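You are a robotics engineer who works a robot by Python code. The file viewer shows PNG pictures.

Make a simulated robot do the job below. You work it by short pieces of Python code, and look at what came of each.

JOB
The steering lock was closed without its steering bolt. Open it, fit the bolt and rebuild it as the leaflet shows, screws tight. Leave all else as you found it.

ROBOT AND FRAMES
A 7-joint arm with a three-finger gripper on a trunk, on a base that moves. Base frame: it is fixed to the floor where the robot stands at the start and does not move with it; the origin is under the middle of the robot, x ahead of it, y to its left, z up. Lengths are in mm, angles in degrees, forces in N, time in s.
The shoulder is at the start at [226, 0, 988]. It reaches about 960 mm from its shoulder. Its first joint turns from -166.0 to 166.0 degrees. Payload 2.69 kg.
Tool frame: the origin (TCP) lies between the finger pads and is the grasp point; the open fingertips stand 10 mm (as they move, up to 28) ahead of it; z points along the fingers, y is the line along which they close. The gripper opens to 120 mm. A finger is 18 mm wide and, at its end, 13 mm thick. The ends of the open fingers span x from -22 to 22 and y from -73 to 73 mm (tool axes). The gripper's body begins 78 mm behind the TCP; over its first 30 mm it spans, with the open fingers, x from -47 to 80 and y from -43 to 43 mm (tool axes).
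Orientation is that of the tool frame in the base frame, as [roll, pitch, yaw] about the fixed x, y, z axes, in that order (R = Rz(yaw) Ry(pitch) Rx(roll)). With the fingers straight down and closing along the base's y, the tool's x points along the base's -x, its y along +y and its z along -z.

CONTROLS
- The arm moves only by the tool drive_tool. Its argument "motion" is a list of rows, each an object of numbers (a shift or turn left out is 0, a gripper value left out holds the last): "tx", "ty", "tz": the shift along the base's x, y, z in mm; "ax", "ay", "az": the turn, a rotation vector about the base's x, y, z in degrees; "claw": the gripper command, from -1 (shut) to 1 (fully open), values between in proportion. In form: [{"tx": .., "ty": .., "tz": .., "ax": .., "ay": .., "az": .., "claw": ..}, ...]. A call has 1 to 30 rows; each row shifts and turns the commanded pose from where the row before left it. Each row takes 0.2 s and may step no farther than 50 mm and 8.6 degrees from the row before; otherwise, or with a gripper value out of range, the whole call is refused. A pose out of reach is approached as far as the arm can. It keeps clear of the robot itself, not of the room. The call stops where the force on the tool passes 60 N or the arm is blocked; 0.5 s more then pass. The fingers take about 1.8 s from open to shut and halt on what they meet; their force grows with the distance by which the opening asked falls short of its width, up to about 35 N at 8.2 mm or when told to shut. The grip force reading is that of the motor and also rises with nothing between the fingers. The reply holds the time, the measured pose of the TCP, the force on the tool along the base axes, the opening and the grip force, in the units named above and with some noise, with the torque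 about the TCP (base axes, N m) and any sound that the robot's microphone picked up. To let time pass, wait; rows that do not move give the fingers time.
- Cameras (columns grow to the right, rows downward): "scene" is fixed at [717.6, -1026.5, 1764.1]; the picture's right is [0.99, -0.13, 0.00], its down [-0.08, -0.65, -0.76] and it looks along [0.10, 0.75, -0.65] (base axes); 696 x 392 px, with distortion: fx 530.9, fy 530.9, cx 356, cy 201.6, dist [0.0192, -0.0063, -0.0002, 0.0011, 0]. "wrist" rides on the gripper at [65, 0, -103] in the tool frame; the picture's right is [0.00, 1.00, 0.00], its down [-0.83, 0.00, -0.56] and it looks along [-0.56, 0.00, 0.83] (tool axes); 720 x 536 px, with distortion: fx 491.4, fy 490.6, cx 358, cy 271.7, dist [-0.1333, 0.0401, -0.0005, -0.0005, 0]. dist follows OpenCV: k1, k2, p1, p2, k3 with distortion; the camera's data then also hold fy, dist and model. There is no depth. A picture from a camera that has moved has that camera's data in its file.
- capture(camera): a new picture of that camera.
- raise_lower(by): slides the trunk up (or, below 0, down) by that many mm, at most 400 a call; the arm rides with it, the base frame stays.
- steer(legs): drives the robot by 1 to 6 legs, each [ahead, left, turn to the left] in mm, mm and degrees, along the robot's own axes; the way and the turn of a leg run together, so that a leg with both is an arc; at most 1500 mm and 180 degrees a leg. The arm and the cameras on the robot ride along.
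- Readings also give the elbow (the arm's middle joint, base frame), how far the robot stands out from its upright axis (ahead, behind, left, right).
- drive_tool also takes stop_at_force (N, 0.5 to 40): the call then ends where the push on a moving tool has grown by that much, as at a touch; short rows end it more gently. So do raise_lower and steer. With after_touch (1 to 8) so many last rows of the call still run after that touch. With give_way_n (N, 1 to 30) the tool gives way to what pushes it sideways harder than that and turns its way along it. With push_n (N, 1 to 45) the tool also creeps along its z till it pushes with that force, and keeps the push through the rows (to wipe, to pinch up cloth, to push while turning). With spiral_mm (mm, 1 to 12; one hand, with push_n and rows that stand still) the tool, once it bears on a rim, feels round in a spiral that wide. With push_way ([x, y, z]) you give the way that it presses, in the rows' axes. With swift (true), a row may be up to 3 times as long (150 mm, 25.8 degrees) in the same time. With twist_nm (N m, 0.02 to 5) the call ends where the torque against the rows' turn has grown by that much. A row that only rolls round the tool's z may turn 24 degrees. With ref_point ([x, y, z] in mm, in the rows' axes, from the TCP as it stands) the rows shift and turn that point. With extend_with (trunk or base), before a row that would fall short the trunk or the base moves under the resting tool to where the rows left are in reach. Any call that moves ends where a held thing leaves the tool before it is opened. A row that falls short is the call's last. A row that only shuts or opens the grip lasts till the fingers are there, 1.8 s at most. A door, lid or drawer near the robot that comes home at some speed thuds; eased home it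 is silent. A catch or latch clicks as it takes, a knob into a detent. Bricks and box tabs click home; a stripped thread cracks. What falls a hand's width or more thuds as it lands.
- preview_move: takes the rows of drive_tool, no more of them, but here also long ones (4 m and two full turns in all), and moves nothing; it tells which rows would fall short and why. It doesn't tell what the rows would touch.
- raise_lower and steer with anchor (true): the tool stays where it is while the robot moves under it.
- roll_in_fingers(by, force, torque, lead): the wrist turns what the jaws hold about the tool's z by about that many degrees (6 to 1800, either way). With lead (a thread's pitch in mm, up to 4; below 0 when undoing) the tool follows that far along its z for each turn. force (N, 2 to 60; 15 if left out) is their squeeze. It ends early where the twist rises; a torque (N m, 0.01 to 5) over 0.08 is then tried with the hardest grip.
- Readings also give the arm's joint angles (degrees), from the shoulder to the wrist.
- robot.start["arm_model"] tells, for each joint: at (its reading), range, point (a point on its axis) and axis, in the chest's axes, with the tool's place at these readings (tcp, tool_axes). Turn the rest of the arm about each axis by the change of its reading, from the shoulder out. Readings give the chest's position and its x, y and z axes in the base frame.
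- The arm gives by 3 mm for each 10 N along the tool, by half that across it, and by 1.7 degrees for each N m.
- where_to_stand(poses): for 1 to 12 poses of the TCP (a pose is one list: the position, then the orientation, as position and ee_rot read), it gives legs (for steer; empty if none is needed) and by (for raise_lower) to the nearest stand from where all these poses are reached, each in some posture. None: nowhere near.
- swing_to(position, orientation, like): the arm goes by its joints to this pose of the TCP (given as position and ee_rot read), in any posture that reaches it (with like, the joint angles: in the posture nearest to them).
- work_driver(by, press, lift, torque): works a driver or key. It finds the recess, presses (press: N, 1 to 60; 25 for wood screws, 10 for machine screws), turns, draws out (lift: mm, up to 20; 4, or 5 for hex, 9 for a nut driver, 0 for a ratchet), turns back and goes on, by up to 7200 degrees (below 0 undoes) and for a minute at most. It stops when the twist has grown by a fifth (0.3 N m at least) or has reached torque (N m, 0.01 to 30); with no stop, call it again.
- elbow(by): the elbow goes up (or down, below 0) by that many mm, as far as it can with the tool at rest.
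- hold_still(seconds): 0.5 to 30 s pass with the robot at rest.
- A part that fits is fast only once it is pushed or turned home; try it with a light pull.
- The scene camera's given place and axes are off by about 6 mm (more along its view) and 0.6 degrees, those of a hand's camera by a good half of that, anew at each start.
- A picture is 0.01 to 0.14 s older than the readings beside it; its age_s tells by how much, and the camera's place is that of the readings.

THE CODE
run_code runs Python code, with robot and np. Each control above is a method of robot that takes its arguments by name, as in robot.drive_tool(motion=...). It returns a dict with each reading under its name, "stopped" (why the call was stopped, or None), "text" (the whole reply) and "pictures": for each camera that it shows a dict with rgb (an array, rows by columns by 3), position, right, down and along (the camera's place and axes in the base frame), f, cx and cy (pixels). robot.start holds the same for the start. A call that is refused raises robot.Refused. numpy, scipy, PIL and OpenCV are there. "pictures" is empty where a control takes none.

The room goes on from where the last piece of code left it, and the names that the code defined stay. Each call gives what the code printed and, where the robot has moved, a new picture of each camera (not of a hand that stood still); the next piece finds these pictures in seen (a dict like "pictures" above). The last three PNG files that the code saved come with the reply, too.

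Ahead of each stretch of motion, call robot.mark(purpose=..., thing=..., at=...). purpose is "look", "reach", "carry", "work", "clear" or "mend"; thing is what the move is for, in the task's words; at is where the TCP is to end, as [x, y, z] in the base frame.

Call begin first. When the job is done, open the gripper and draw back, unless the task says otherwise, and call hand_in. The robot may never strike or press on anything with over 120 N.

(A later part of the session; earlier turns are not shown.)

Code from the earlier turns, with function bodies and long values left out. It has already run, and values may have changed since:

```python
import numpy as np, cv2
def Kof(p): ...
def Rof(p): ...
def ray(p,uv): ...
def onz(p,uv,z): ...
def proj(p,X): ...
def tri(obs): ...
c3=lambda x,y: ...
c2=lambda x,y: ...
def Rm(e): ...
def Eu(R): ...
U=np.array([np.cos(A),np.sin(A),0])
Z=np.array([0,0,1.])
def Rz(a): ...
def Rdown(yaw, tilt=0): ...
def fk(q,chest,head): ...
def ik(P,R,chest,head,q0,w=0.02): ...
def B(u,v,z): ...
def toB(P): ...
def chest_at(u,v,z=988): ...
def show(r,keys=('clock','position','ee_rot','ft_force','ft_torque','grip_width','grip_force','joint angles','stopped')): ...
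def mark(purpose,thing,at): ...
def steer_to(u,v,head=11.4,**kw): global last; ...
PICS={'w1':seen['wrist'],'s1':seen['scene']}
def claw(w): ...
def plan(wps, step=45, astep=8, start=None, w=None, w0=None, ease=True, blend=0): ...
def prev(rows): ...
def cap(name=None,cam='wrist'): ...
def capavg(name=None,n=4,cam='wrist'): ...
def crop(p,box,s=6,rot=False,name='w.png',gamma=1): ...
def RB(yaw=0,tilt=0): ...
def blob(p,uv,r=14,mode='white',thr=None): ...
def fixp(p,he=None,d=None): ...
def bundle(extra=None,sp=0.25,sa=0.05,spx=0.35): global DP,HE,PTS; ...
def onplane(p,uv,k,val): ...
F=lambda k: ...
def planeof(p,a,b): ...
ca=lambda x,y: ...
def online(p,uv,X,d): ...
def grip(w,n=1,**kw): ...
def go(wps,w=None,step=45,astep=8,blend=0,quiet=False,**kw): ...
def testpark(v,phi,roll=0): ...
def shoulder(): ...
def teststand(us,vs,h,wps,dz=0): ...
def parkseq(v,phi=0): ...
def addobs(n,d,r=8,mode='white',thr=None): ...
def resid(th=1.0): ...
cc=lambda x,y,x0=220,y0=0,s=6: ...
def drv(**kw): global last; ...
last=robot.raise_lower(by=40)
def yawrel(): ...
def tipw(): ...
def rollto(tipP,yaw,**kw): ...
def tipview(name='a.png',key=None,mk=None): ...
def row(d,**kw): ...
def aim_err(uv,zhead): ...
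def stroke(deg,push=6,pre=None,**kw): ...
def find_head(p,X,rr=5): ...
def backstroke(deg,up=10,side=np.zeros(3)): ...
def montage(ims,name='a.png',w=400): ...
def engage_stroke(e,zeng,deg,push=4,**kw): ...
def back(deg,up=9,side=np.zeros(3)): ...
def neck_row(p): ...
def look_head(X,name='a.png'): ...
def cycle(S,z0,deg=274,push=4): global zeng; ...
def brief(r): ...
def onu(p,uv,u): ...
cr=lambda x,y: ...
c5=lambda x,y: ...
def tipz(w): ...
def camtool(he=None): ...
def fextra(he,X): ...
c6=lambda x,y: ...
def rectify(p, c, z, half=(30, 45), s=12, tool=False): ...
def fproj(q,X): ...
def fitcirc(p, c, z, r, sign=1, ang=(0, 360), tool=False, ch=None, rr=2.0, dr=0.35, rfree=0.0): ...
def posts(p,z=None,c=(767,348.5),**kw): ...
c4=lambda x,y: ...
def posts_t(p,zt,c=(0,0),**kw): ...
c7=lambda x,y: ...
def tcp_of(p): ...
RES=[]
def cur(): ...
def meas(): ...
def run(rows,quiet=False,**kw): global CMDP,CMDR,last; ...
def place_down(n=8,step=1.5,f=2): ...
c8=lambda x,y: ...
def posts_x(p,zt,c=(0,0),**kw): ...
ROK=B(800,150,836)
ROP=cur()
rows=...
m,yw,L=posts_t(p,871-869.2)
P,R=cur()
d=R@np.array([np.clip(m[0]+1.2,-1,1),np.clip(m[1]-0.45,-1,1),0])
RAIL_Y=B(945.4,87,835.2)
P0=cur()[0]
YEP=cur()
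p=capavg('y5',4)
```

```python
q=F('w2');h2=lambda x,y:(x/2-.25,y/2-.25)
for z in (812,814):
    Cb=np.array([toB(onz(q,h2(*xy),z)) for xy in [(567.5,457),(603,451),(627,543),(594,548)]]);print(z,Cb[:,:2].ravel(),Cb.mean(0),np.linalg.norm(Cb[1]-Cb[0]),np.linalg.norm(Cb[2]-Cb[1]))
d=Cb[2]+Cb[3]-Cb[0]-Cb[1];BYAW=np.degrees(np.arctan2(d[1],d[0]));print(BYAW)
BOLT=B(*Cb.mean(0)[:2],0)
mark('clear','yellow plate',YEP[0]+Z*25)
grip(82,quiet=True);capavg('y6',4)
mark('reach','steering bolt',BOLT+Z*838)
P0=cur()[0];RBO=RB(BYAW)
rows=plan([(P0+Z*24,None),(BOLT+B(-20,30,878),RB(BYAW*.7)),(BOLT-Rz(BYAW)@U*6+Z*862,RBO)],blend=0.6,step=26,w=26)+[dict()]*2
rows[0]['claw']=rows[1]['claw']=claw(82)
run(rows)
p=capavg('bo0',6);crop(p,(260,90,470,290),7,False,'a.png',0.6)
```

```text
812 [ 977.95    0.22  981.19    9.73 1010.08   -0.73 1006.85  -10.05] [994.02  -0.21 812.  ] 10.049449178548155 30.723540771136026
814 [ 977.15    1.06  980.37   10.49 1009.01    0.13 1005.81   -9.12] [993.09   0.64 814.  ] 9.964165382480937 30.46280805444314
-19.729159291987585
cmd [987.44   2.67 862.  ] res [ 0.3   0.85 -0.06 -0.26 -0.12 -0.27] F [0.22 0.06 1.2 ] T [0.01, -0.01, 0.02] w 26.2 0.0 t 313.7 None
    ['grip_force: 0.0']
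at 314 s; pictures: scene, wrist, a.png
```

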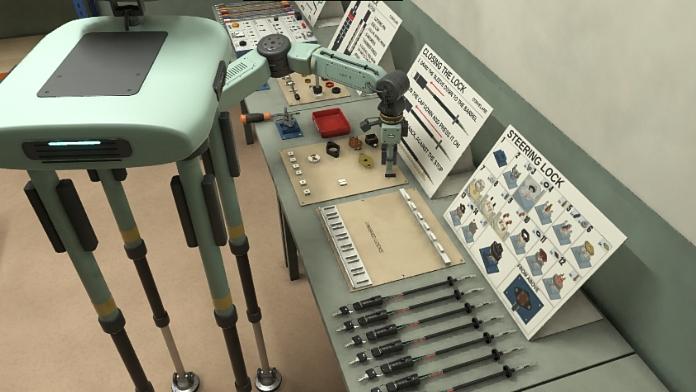

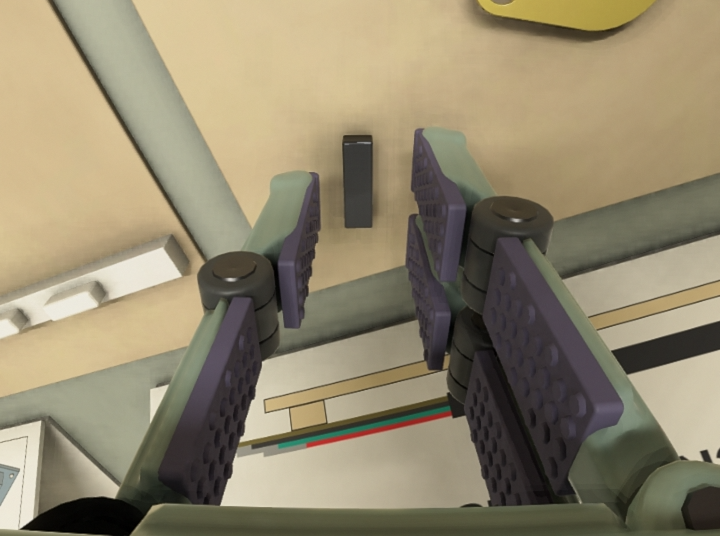

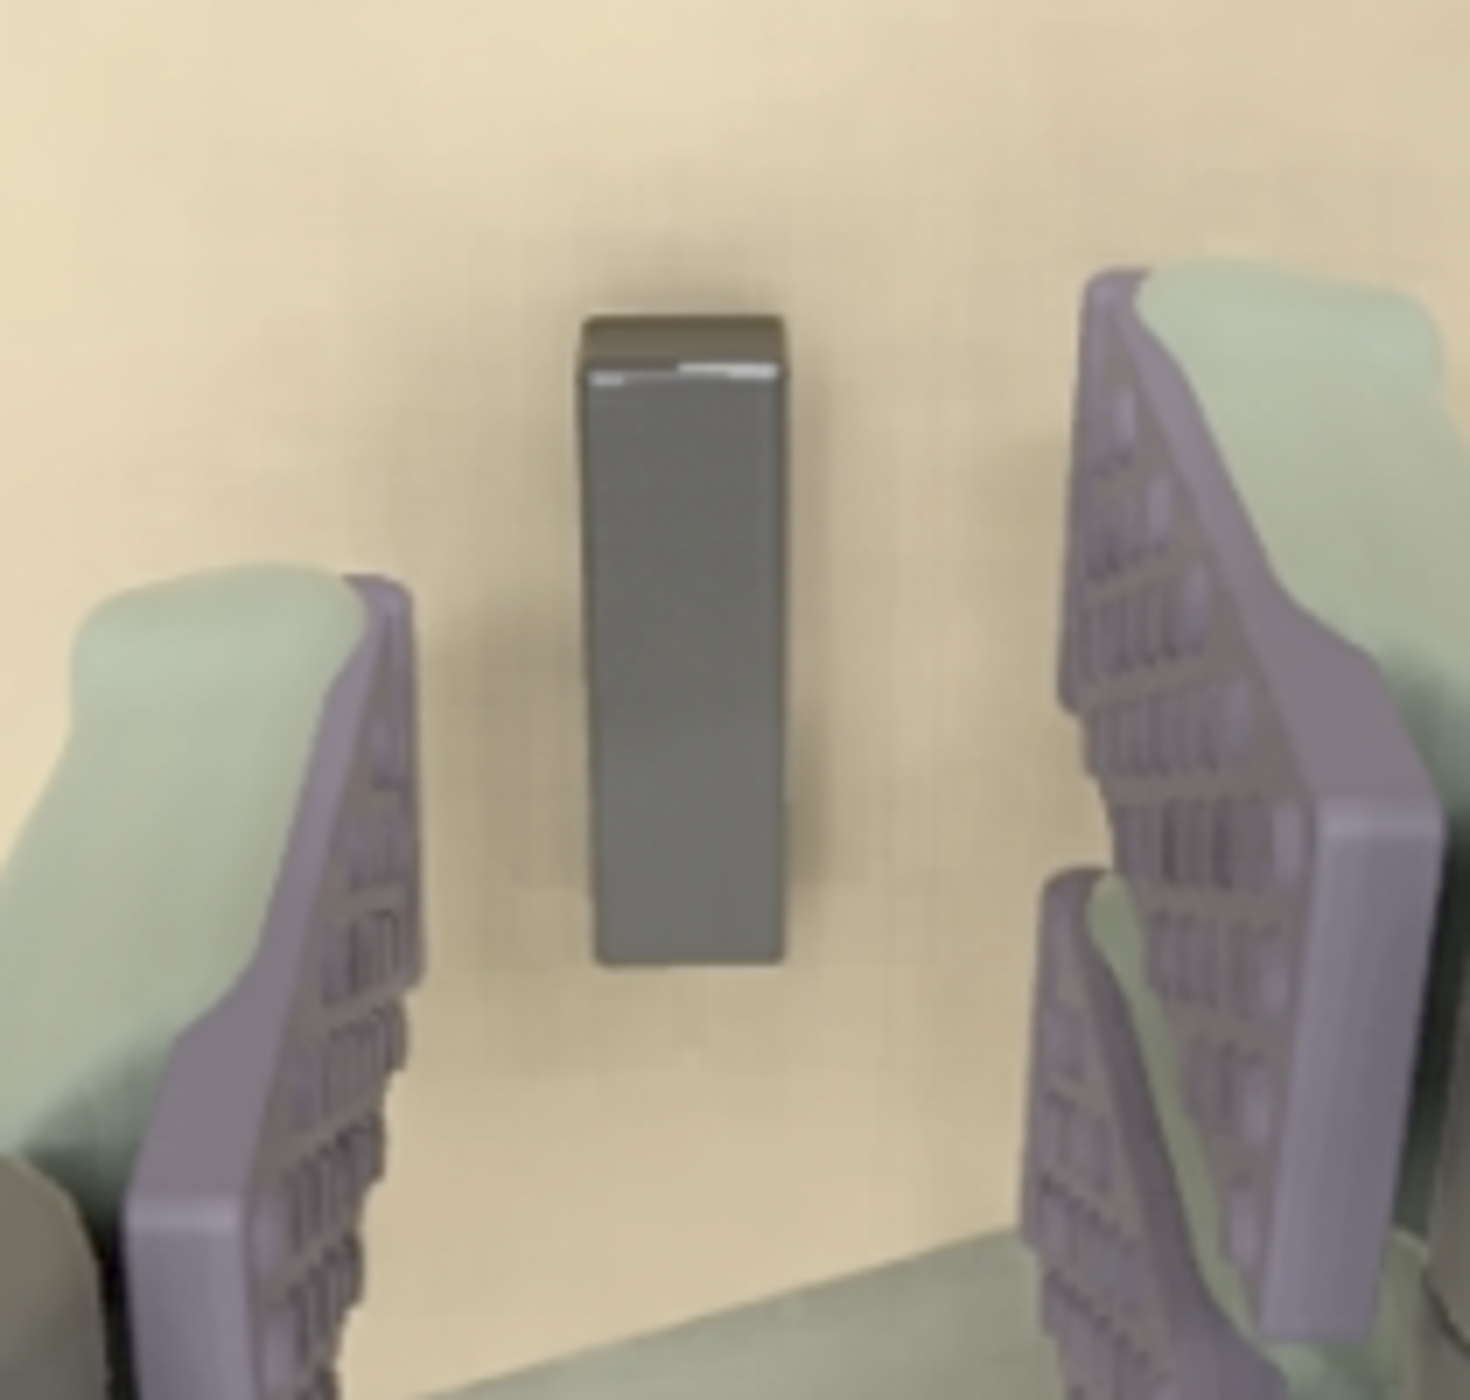

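```python
c=camtool();c9=lambda x,y:cc(x,y,260,90,7)
xb=onplane(c,c9(684,316),2,862-806);print(xb);xt=onplane(c,c9(684,372),0,xb[0]);print('height',862-xt[2]-806)
Q=np.array([onplane(c,c9(*xy),2,xt[2]) for xy in [(577,372),(790,372),(786,966),(593,966)]]);print(Q,Q.mean(0))
crop(PICS['w7'],(105,330,185,400),16,False,'a.png',0.8)
crop(PICS['w19'],(125,135,275,215),10,False,None,0.6).rotate(180).save('b.png')
crop(PICS['y3'],(320,40,415,150),12,False,'c.png',1.0)
```

```text
[10.12 -2.22 56.  ]
height 8.002313336698876
[[ 10.11  -7.11  48.  ]
 [ 10.15   2.6   48.  ]
 [-20.83   3.02  48.  ]
 [-20.86  -6.69  48.  ]] [-5.36 -2.04 48.  ]
at 314 s; pictures: a.png, b.png, c.png
```

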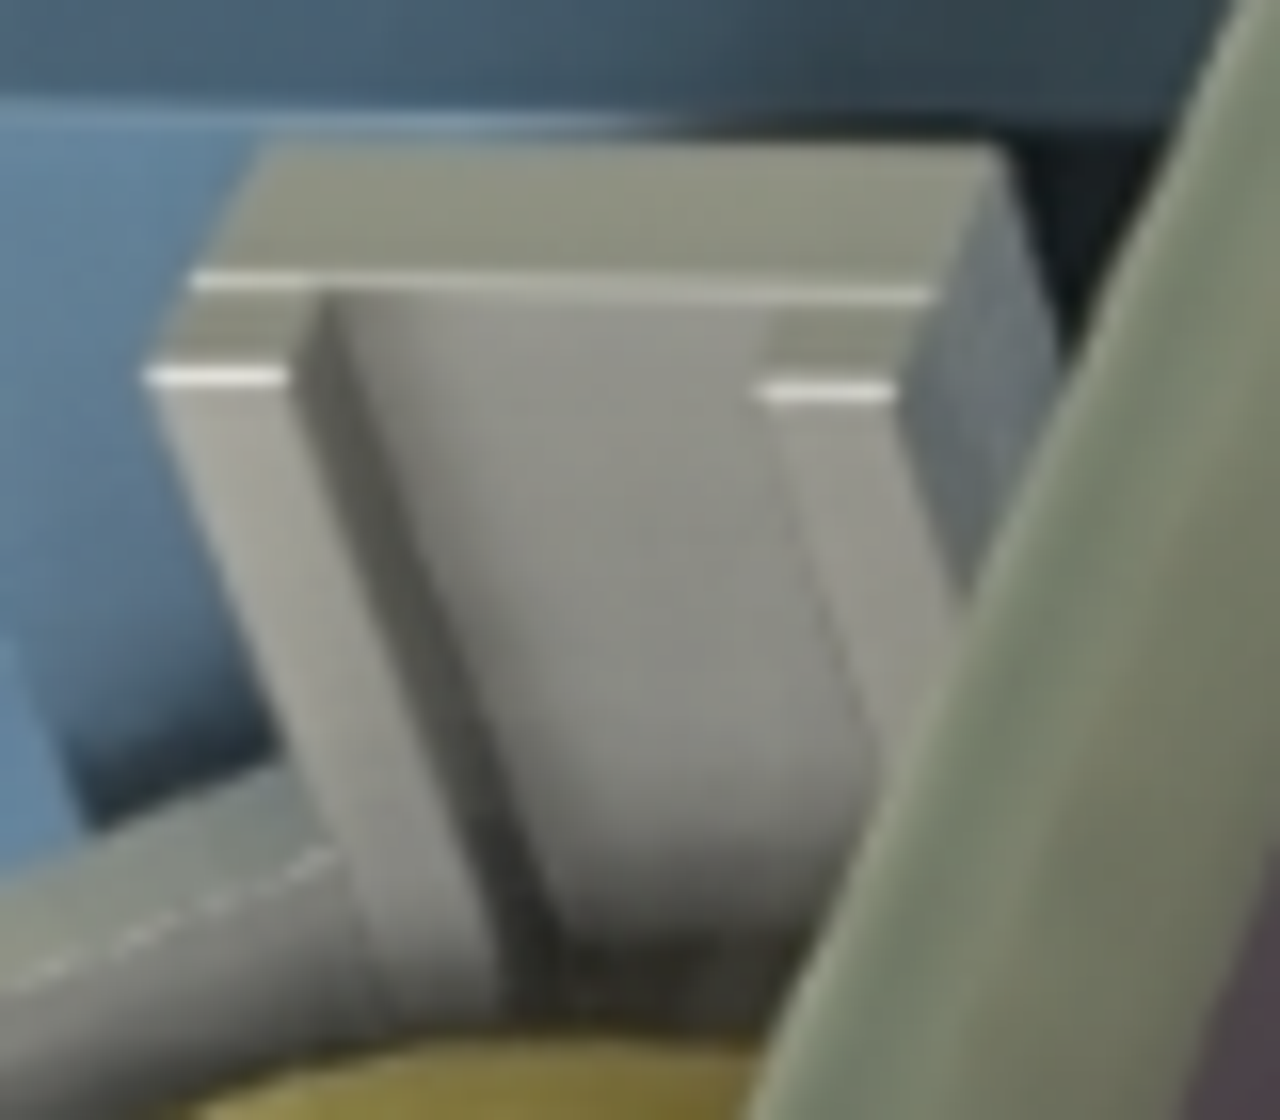

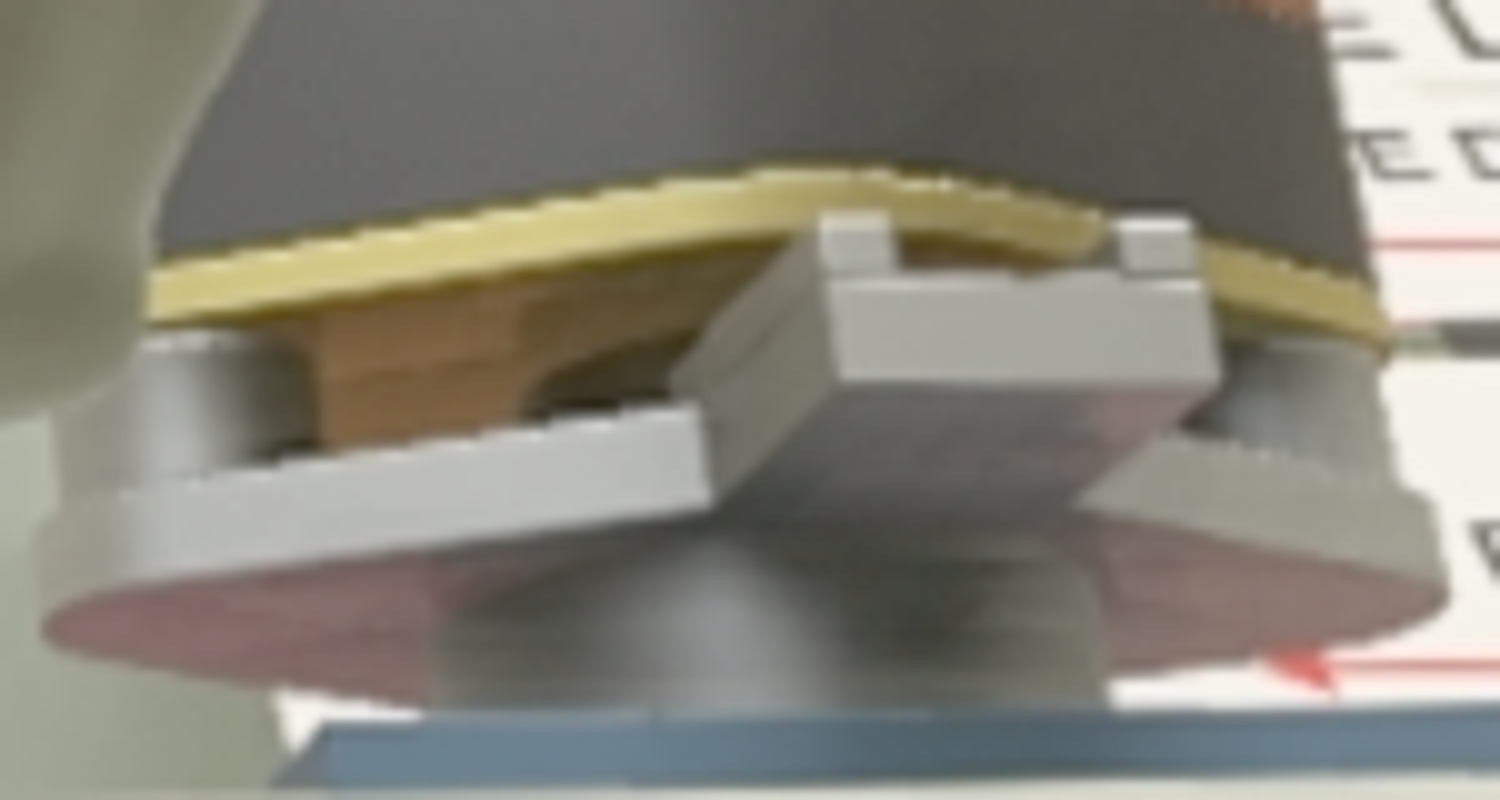

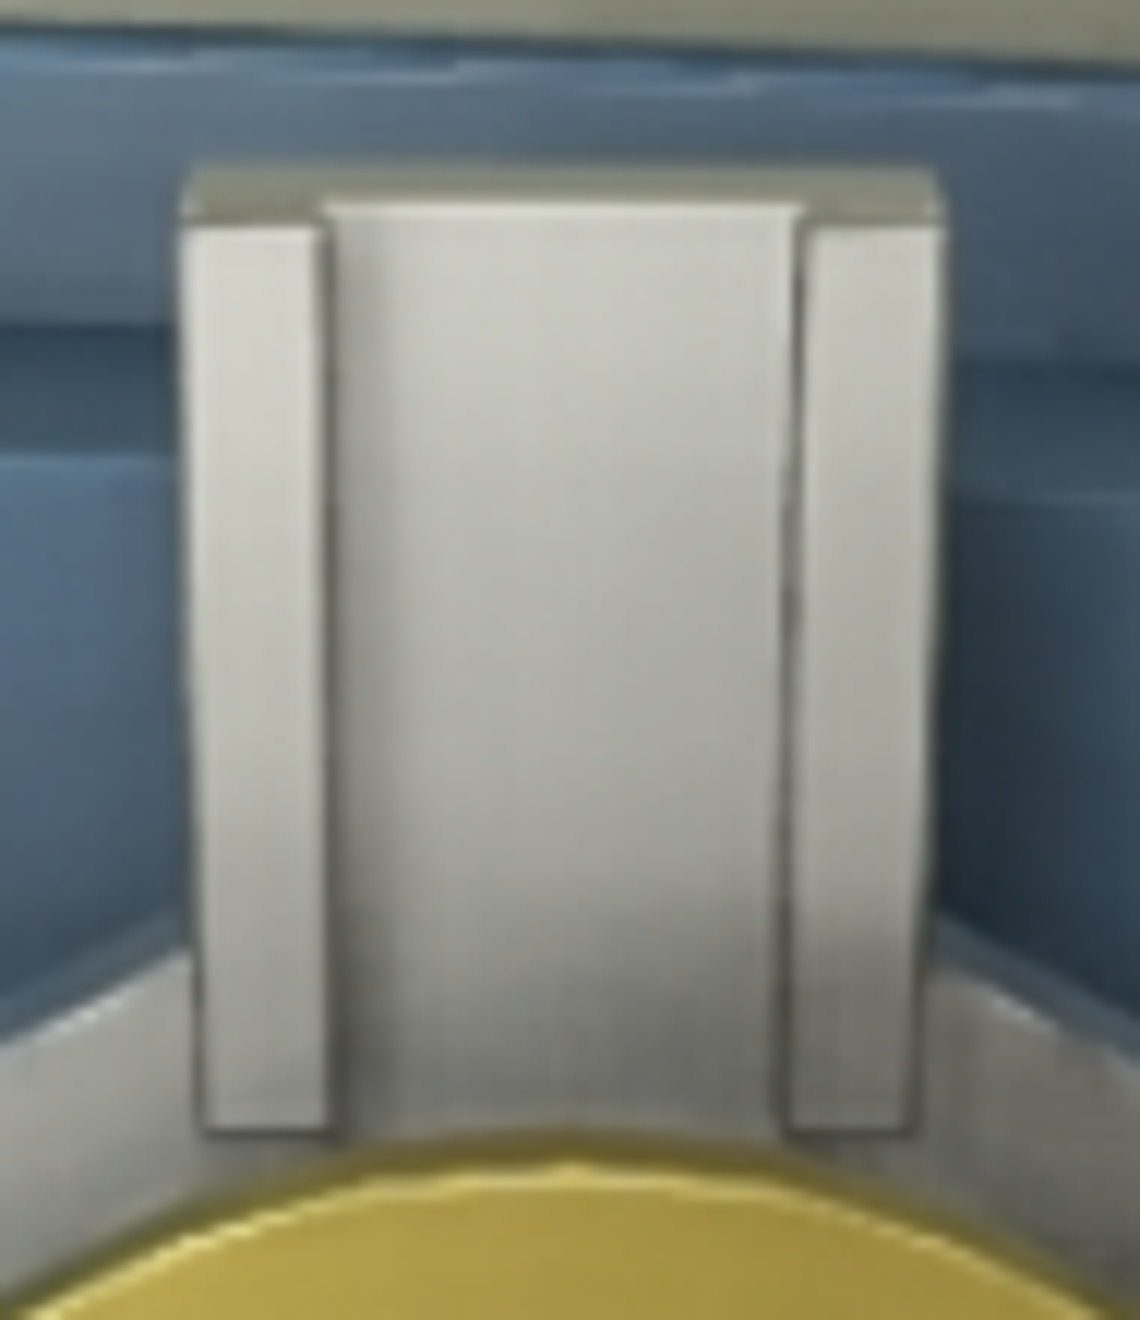

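```python
P,R=cur();T=P+R@np.array([0,-1.9,0]);T[2]=837.8;RBO=RB(BYAW+0.77)
run(plan([(T+Z*10,RBO),(T,RBO)],step=12,w=17)+[dict()],quiet=True)
p=capavg('bo1',4);crop(p,(290,130,440,290),6,False,'b.png',0.6)
run([dict(claw=claw(5)),dict(),dict(),dict()])
BO0=cur();p=capavg('bo2',6);crop(p,(290,130,440,290),8,False,'a.png',0.6)
```

```text
cmd [986.8    0.88 837.8 ] res [-0.13  0.42  1.44 -0.25 -0.12 -0.54] F [-0.88  0.69  2.1 ] T [0.0, 0.08, -0.03] w 2.4 0.0 t 316.2 None
    ['grip_force: 0.0']
at 316 s; pictures: scene, wrist, b.png, a.png
```

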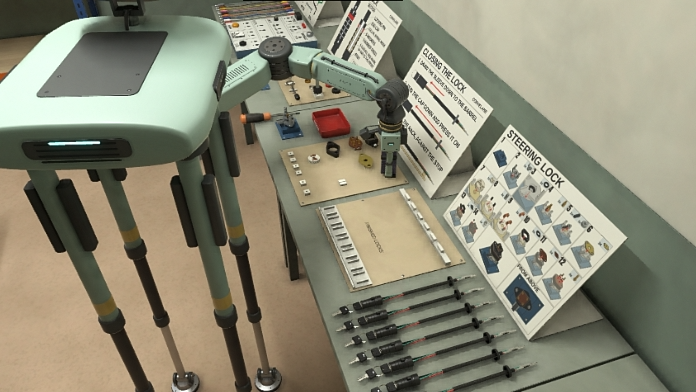

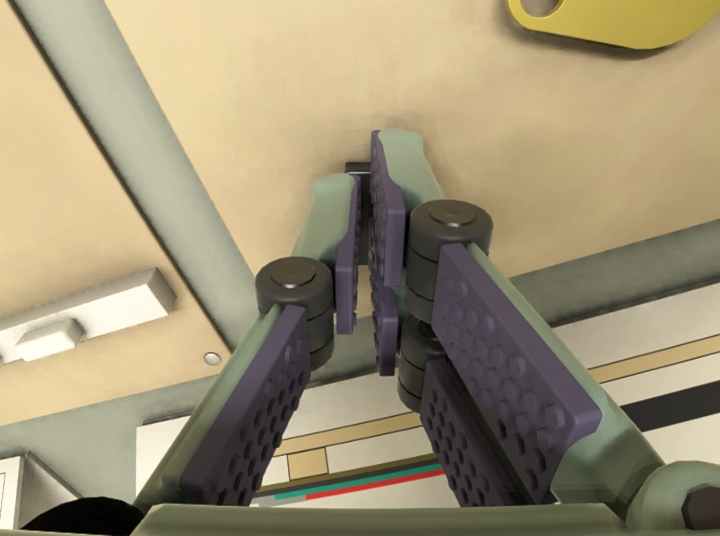

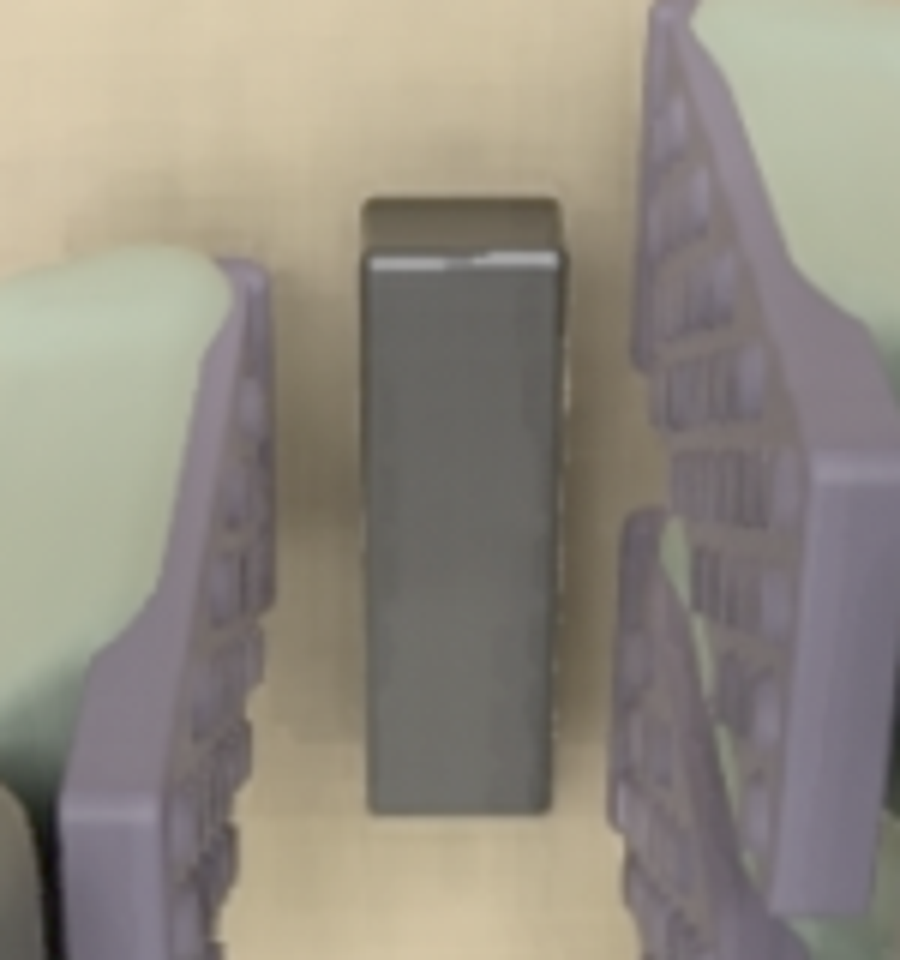

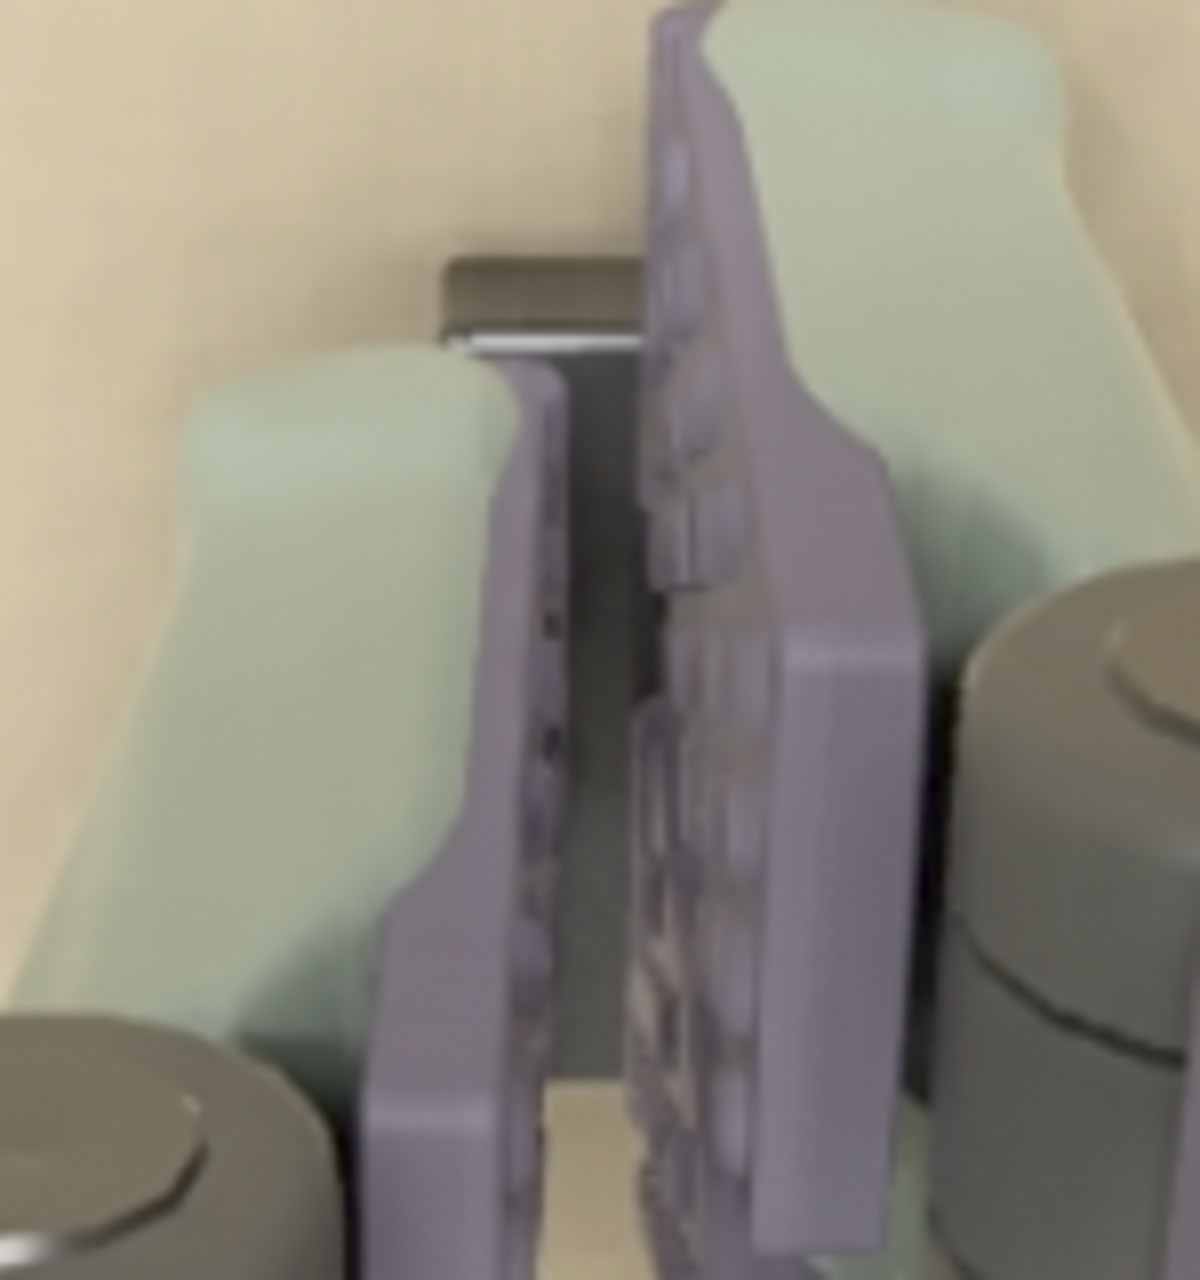

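```python
c=camtool();ca_=lambda x,y:cc(x,y,290,130,6)
for n,a,b in [('near top',c9(684,372),ca_(464,250)),('near bot',c9(684,316),ca_(462,198)),('far top',c9(690,966),ca_(460,815))]:
    for zt in (20,24,26,28,32,36):
        print(n,zt,onplane(c,a,2,zt+24.2)[0].round(2),onplane(c,b,2,zt)[0].round(2),end=' | ')
    print()
for k in ['y5','y6','bo0','bo1','bo2']: print(k,toB(tcp_of(PICS[k])[0]))
print(np.array(RES[-5:]))
print(last['text'])
for w,pt in [(26.2,c9(412,585)),(17,ca_(270,268)),(2.4,cc(565,372,290,130,8)),(35.3,cc(362,470,230,80,5)),(73.9,cc(213,400,180,80,4)),(82.8,c7(135,328))]:
    print(w,onplane(c,pt,0,8.3),tipz(w))
```

```text
near top 20 11.44 11.89 | near top 24 10.05 10.24 | near top 26 9.36 9.42 | near top 28 8.66 8.59 | near top 32 7.27 6.94 | near top 36 5.88 5.3 | 
near bot 20 14.02 14.36 | near bot 24 12.7 12.79 | near bot 26 12.04 12.01 | near bot 28 11.38 11.22 | near bot 32 10.06 9.66 | near bot 36 8.73 8.09 | 
far top 20 -18.75 -18.41 | far top 24 -20.96 -21.04 | far top 26 -22.06 -22.35 | far top 28 -23.17 -23.67 | far top 32 -25.37 -26.29 | far top 36 -27.58 -28.92 | 
y5 [945.27  88.25 834.42]
y6 [945.17  88.27 834.42]
bo0 [987.86   3.78 862.09]
bo1 [986.26  -0.08 838.89]
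bo2 [986.83   1.37 839.08]
[[ 0.04  0.02  0.   -0.49 -0.22 -0.28]
 [-0.01  0.03  0.   -0.49 -0.22 -0.28]
 [ 0.3   0.85 -0.06 -0.26 -0.12 -0.27]
 [-0.42 -0.35  1.1  -0.25 -0.12 -0.54]
 [-0.13  0.42  1.44 -0.25 -0.12 -0.54]]
clock: 316.2
position: [966.8, 196.2, 839.4]
ee_rot: [-179.8, 0.2, 171.9]
ft_force: [-1.0, 0.5, 2.1]
mean force: [-0.16, 0.02, 1.46]
ft_torque: [0.0, 0.08, -0.03]
grip_width: 2.4
grip_force: 0.0
joint angles: [42.0, 101.8, 95.6, 85.7, -102.3, -85.2, -32.3]
elbow: [669.6, 405.1, 1096.1]
joints allow a turn about the tool's z of: [200.0, -150.0]
trunk travel left (down, up): [-603.0, 10.0]
robot x, y, heading: [375.5, -42.6, 86.3]
stands out: [539.0, 306.0, 306.0, 622.0]
chest position: [386.0, 82.9, 1025.2]
chest axes: [[0.0663, 0.9978, 0.0], [-0.9978, 0.0663, -0.0001], [-0.0001, 0.0, 1.0]]
26.2 [  8.3  -13.32  27.23] 27.999928571392132
17 [ 8.3  -8.68 26.43] 27.855207393579477
2.4 [ 8.3  -1.44 25.17] 26.998260847647458
35.3 [  8.3  -17.98  26.91] 27.84538281089165
73.9 [  8.3  -36.99  22.87] 23.775356327427062
82.8 [  8.3  -42.22  21.61] 21.97999687402306
at 316 s; pictures: none, as the robot has not moved
```

```python
mark('mend','steering bolt',cur()[0]-Z*2.5)
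P,R=cur()
run([dict(tz=1.2),dict(claw=claw(18)),row(R@np.array([0,-0.9,0])-Z*2),dict(tz=-1.7),dict()],quiet=False)
p=capavg('bo3',4);crop(p,(290,130,440,290),6,False,'b.png',0.6)
```

```text
cmd [986.5    0.03 835.3 ] res [ 0.12 -0.52  1.32 -0.25 -0.12 -0.54] F [-0.59  0.63  0.7 ] T [0.03, 0.0, 0.04] w 18.4 0.0 t 317.7 None
at 318 s; pictures: scene, wrist, b.png
```

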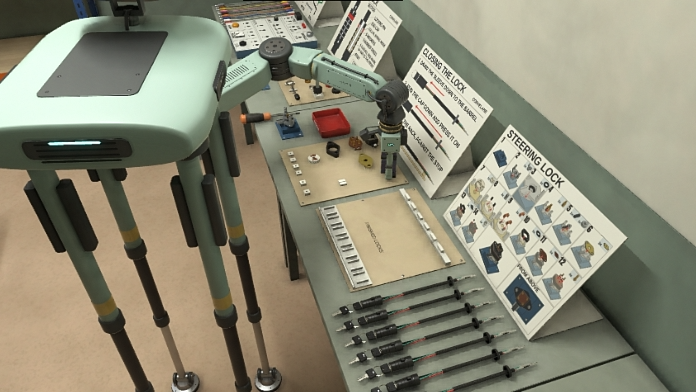

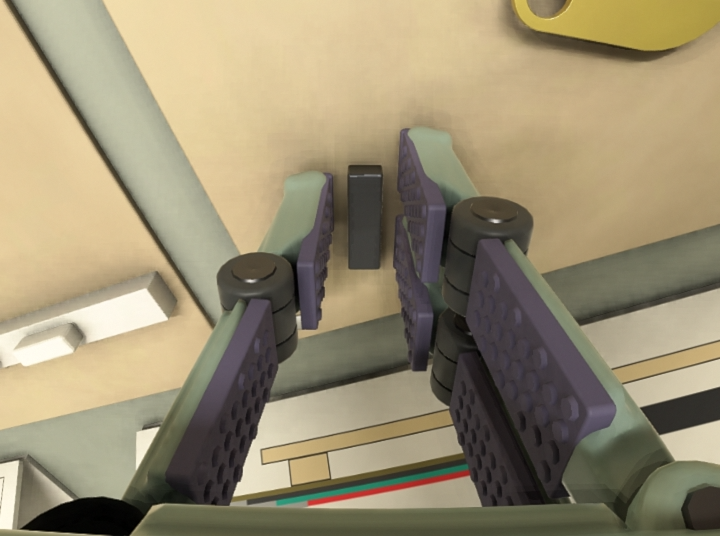

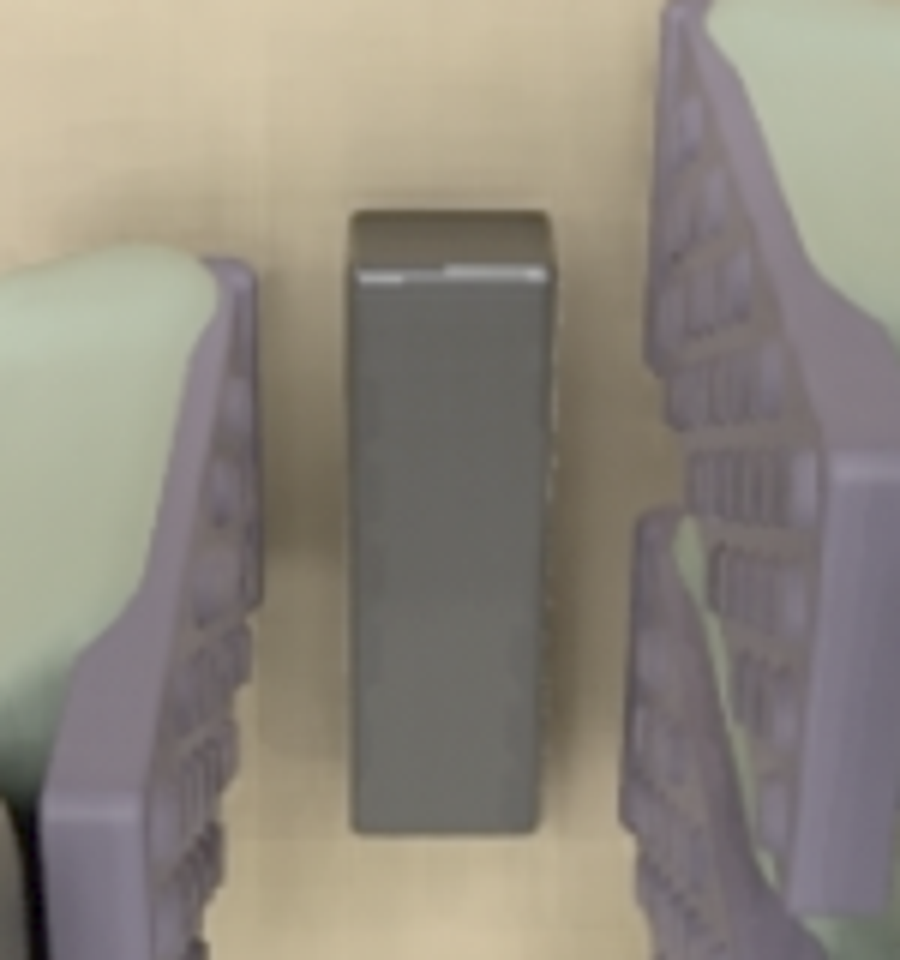

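```python
run([dict(claw=claw(5.5)),dict(),dict(),dict()])
BO0=cur();p=capavg('bo4',4);crop(p,(290,130,440,290),6,False,'b.png',0.6)
if last['grip_width']>7:
    mark('carry','steering bolt',B(733,347,870))
    run([dict(tz=4),dict(tz=10),dict(tz=10),dict()])
    p=capavg('bo5',6);crop(p,(290,130,440,290),8,False,'a.png',0.6)
```

```text
cmd [986.5    0.03 835.3 ] res [ 0.13 -0.47  1.22 -0.25 -0.12 -0.54] F [ 0.67 -0.24  0.7 ] T [0.0, 0.01, -0.03] w 10.2 17.0 t 319.1 None
    ['grip_force: 17.0']
cmd [986.5    0.03 859.3 ] res [-0.06  0.8  -0.13 -0.25 -0.12 -0.54] F [-0.82 -0.04 -0.3 ] T [0.01, 0.02, -0.02] w 10.2 17.1 t 320.3 None
at 320 s; pictures: scene, wrist, b.png, a.png
```

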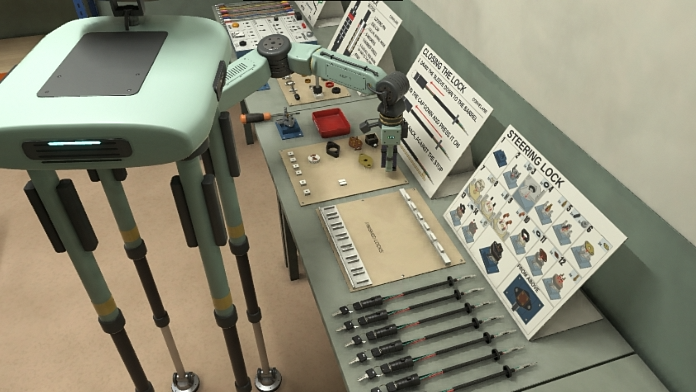

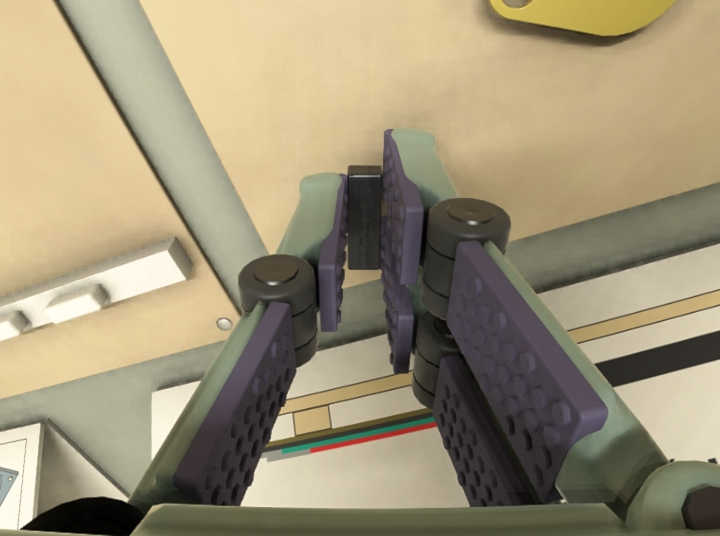

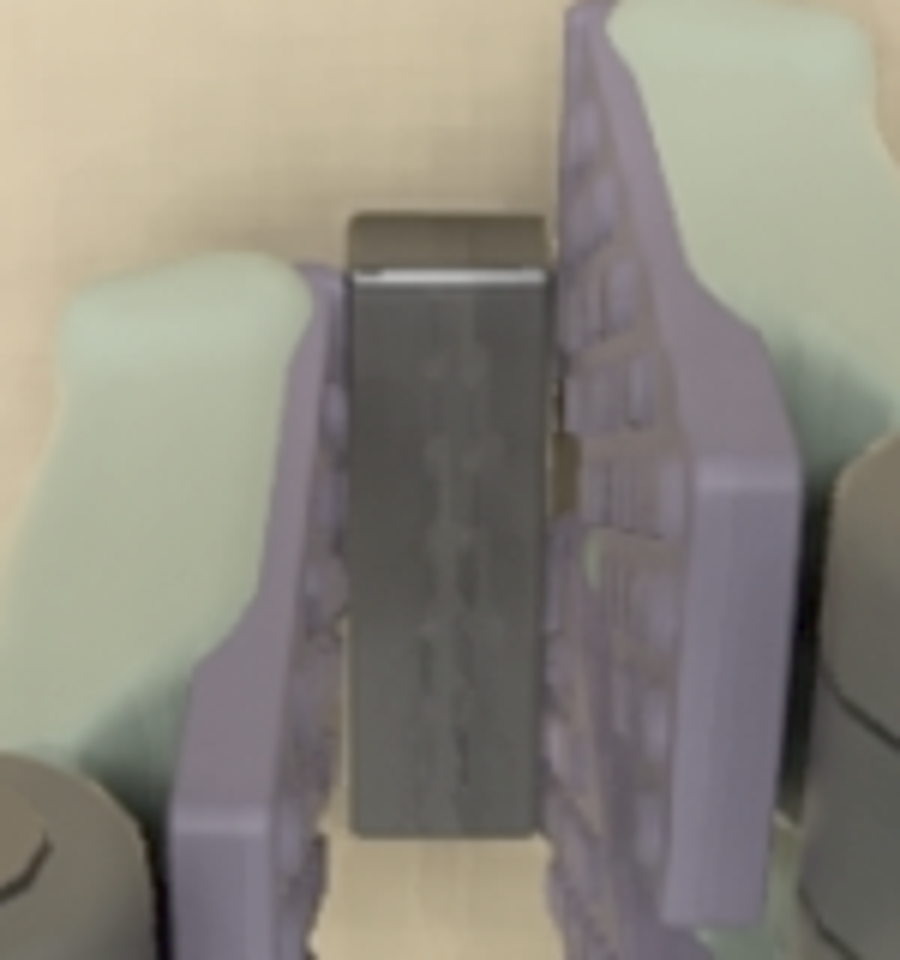

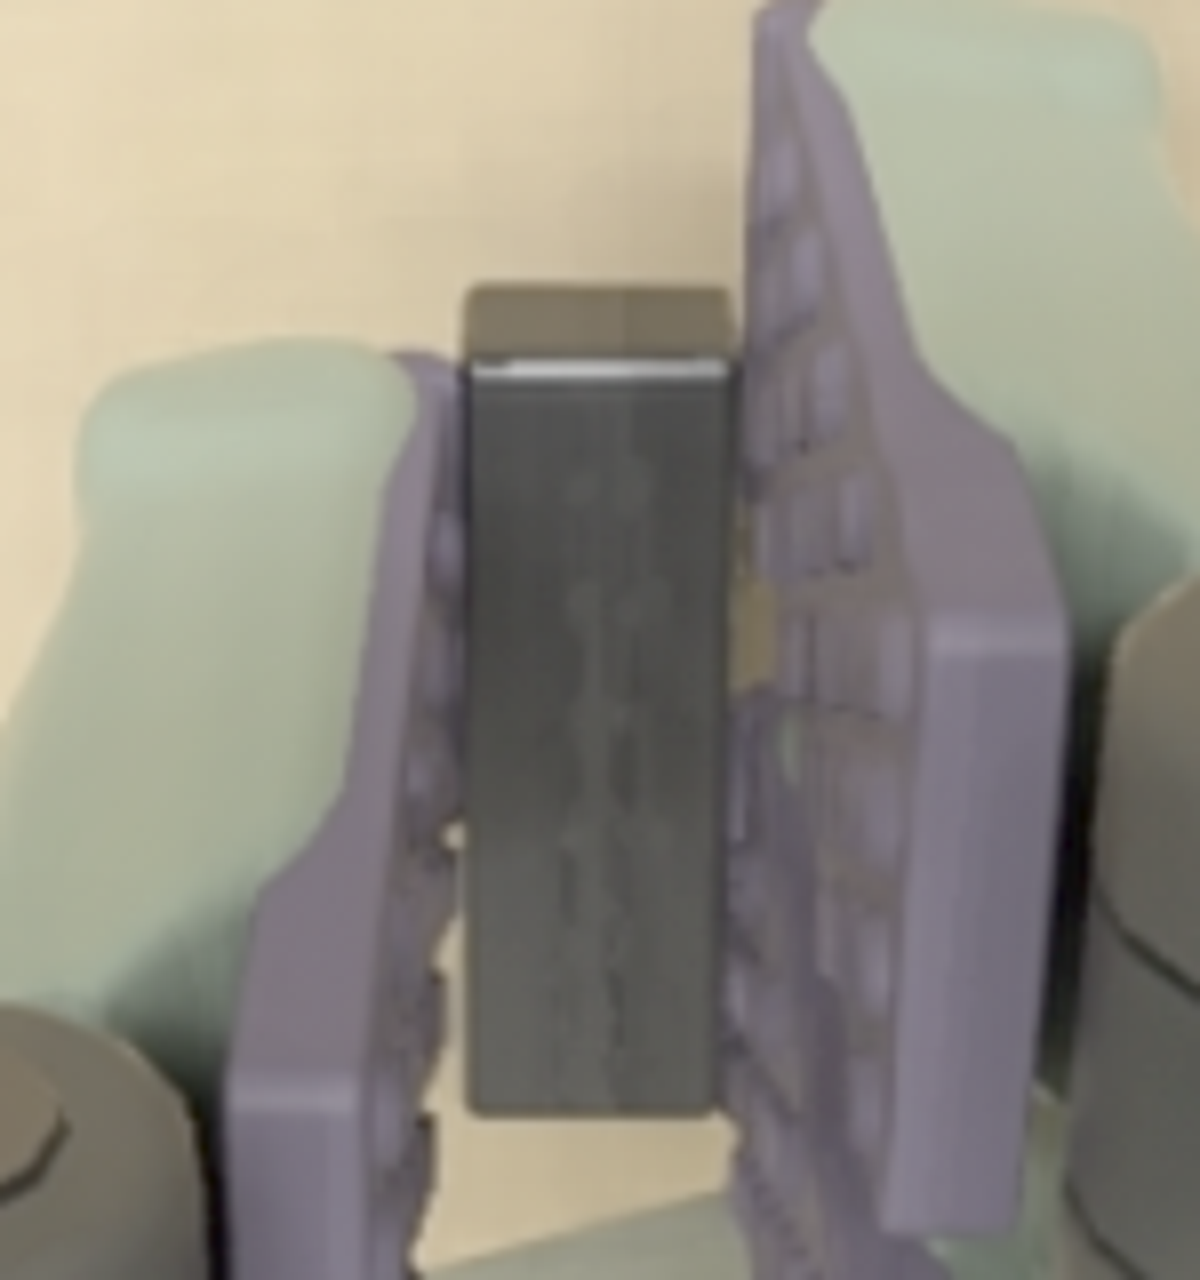

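```python
go([(B(965,30,895),RB(-16)),(B(790,255,918),RB(-2)),(B(752,303,912),RB(2))],blend=0.7,step=42)
run([dict()],quiet=True)
p=capavg('op0',6);crop(p,(360,20,640,230),6,False,'a.png',0.8)
```

```text
cmd [752. 303. 912.] res [-1.54 -0.53 -0.01 -0.4   0.09 -0.2 ] F [-0.2   0.55  0.8 ] T [-0.03, -0.02, 0.03] w 10.2 17.5 t 323.0 None
at 323 s; pictures: scene, wrist, a.png
```

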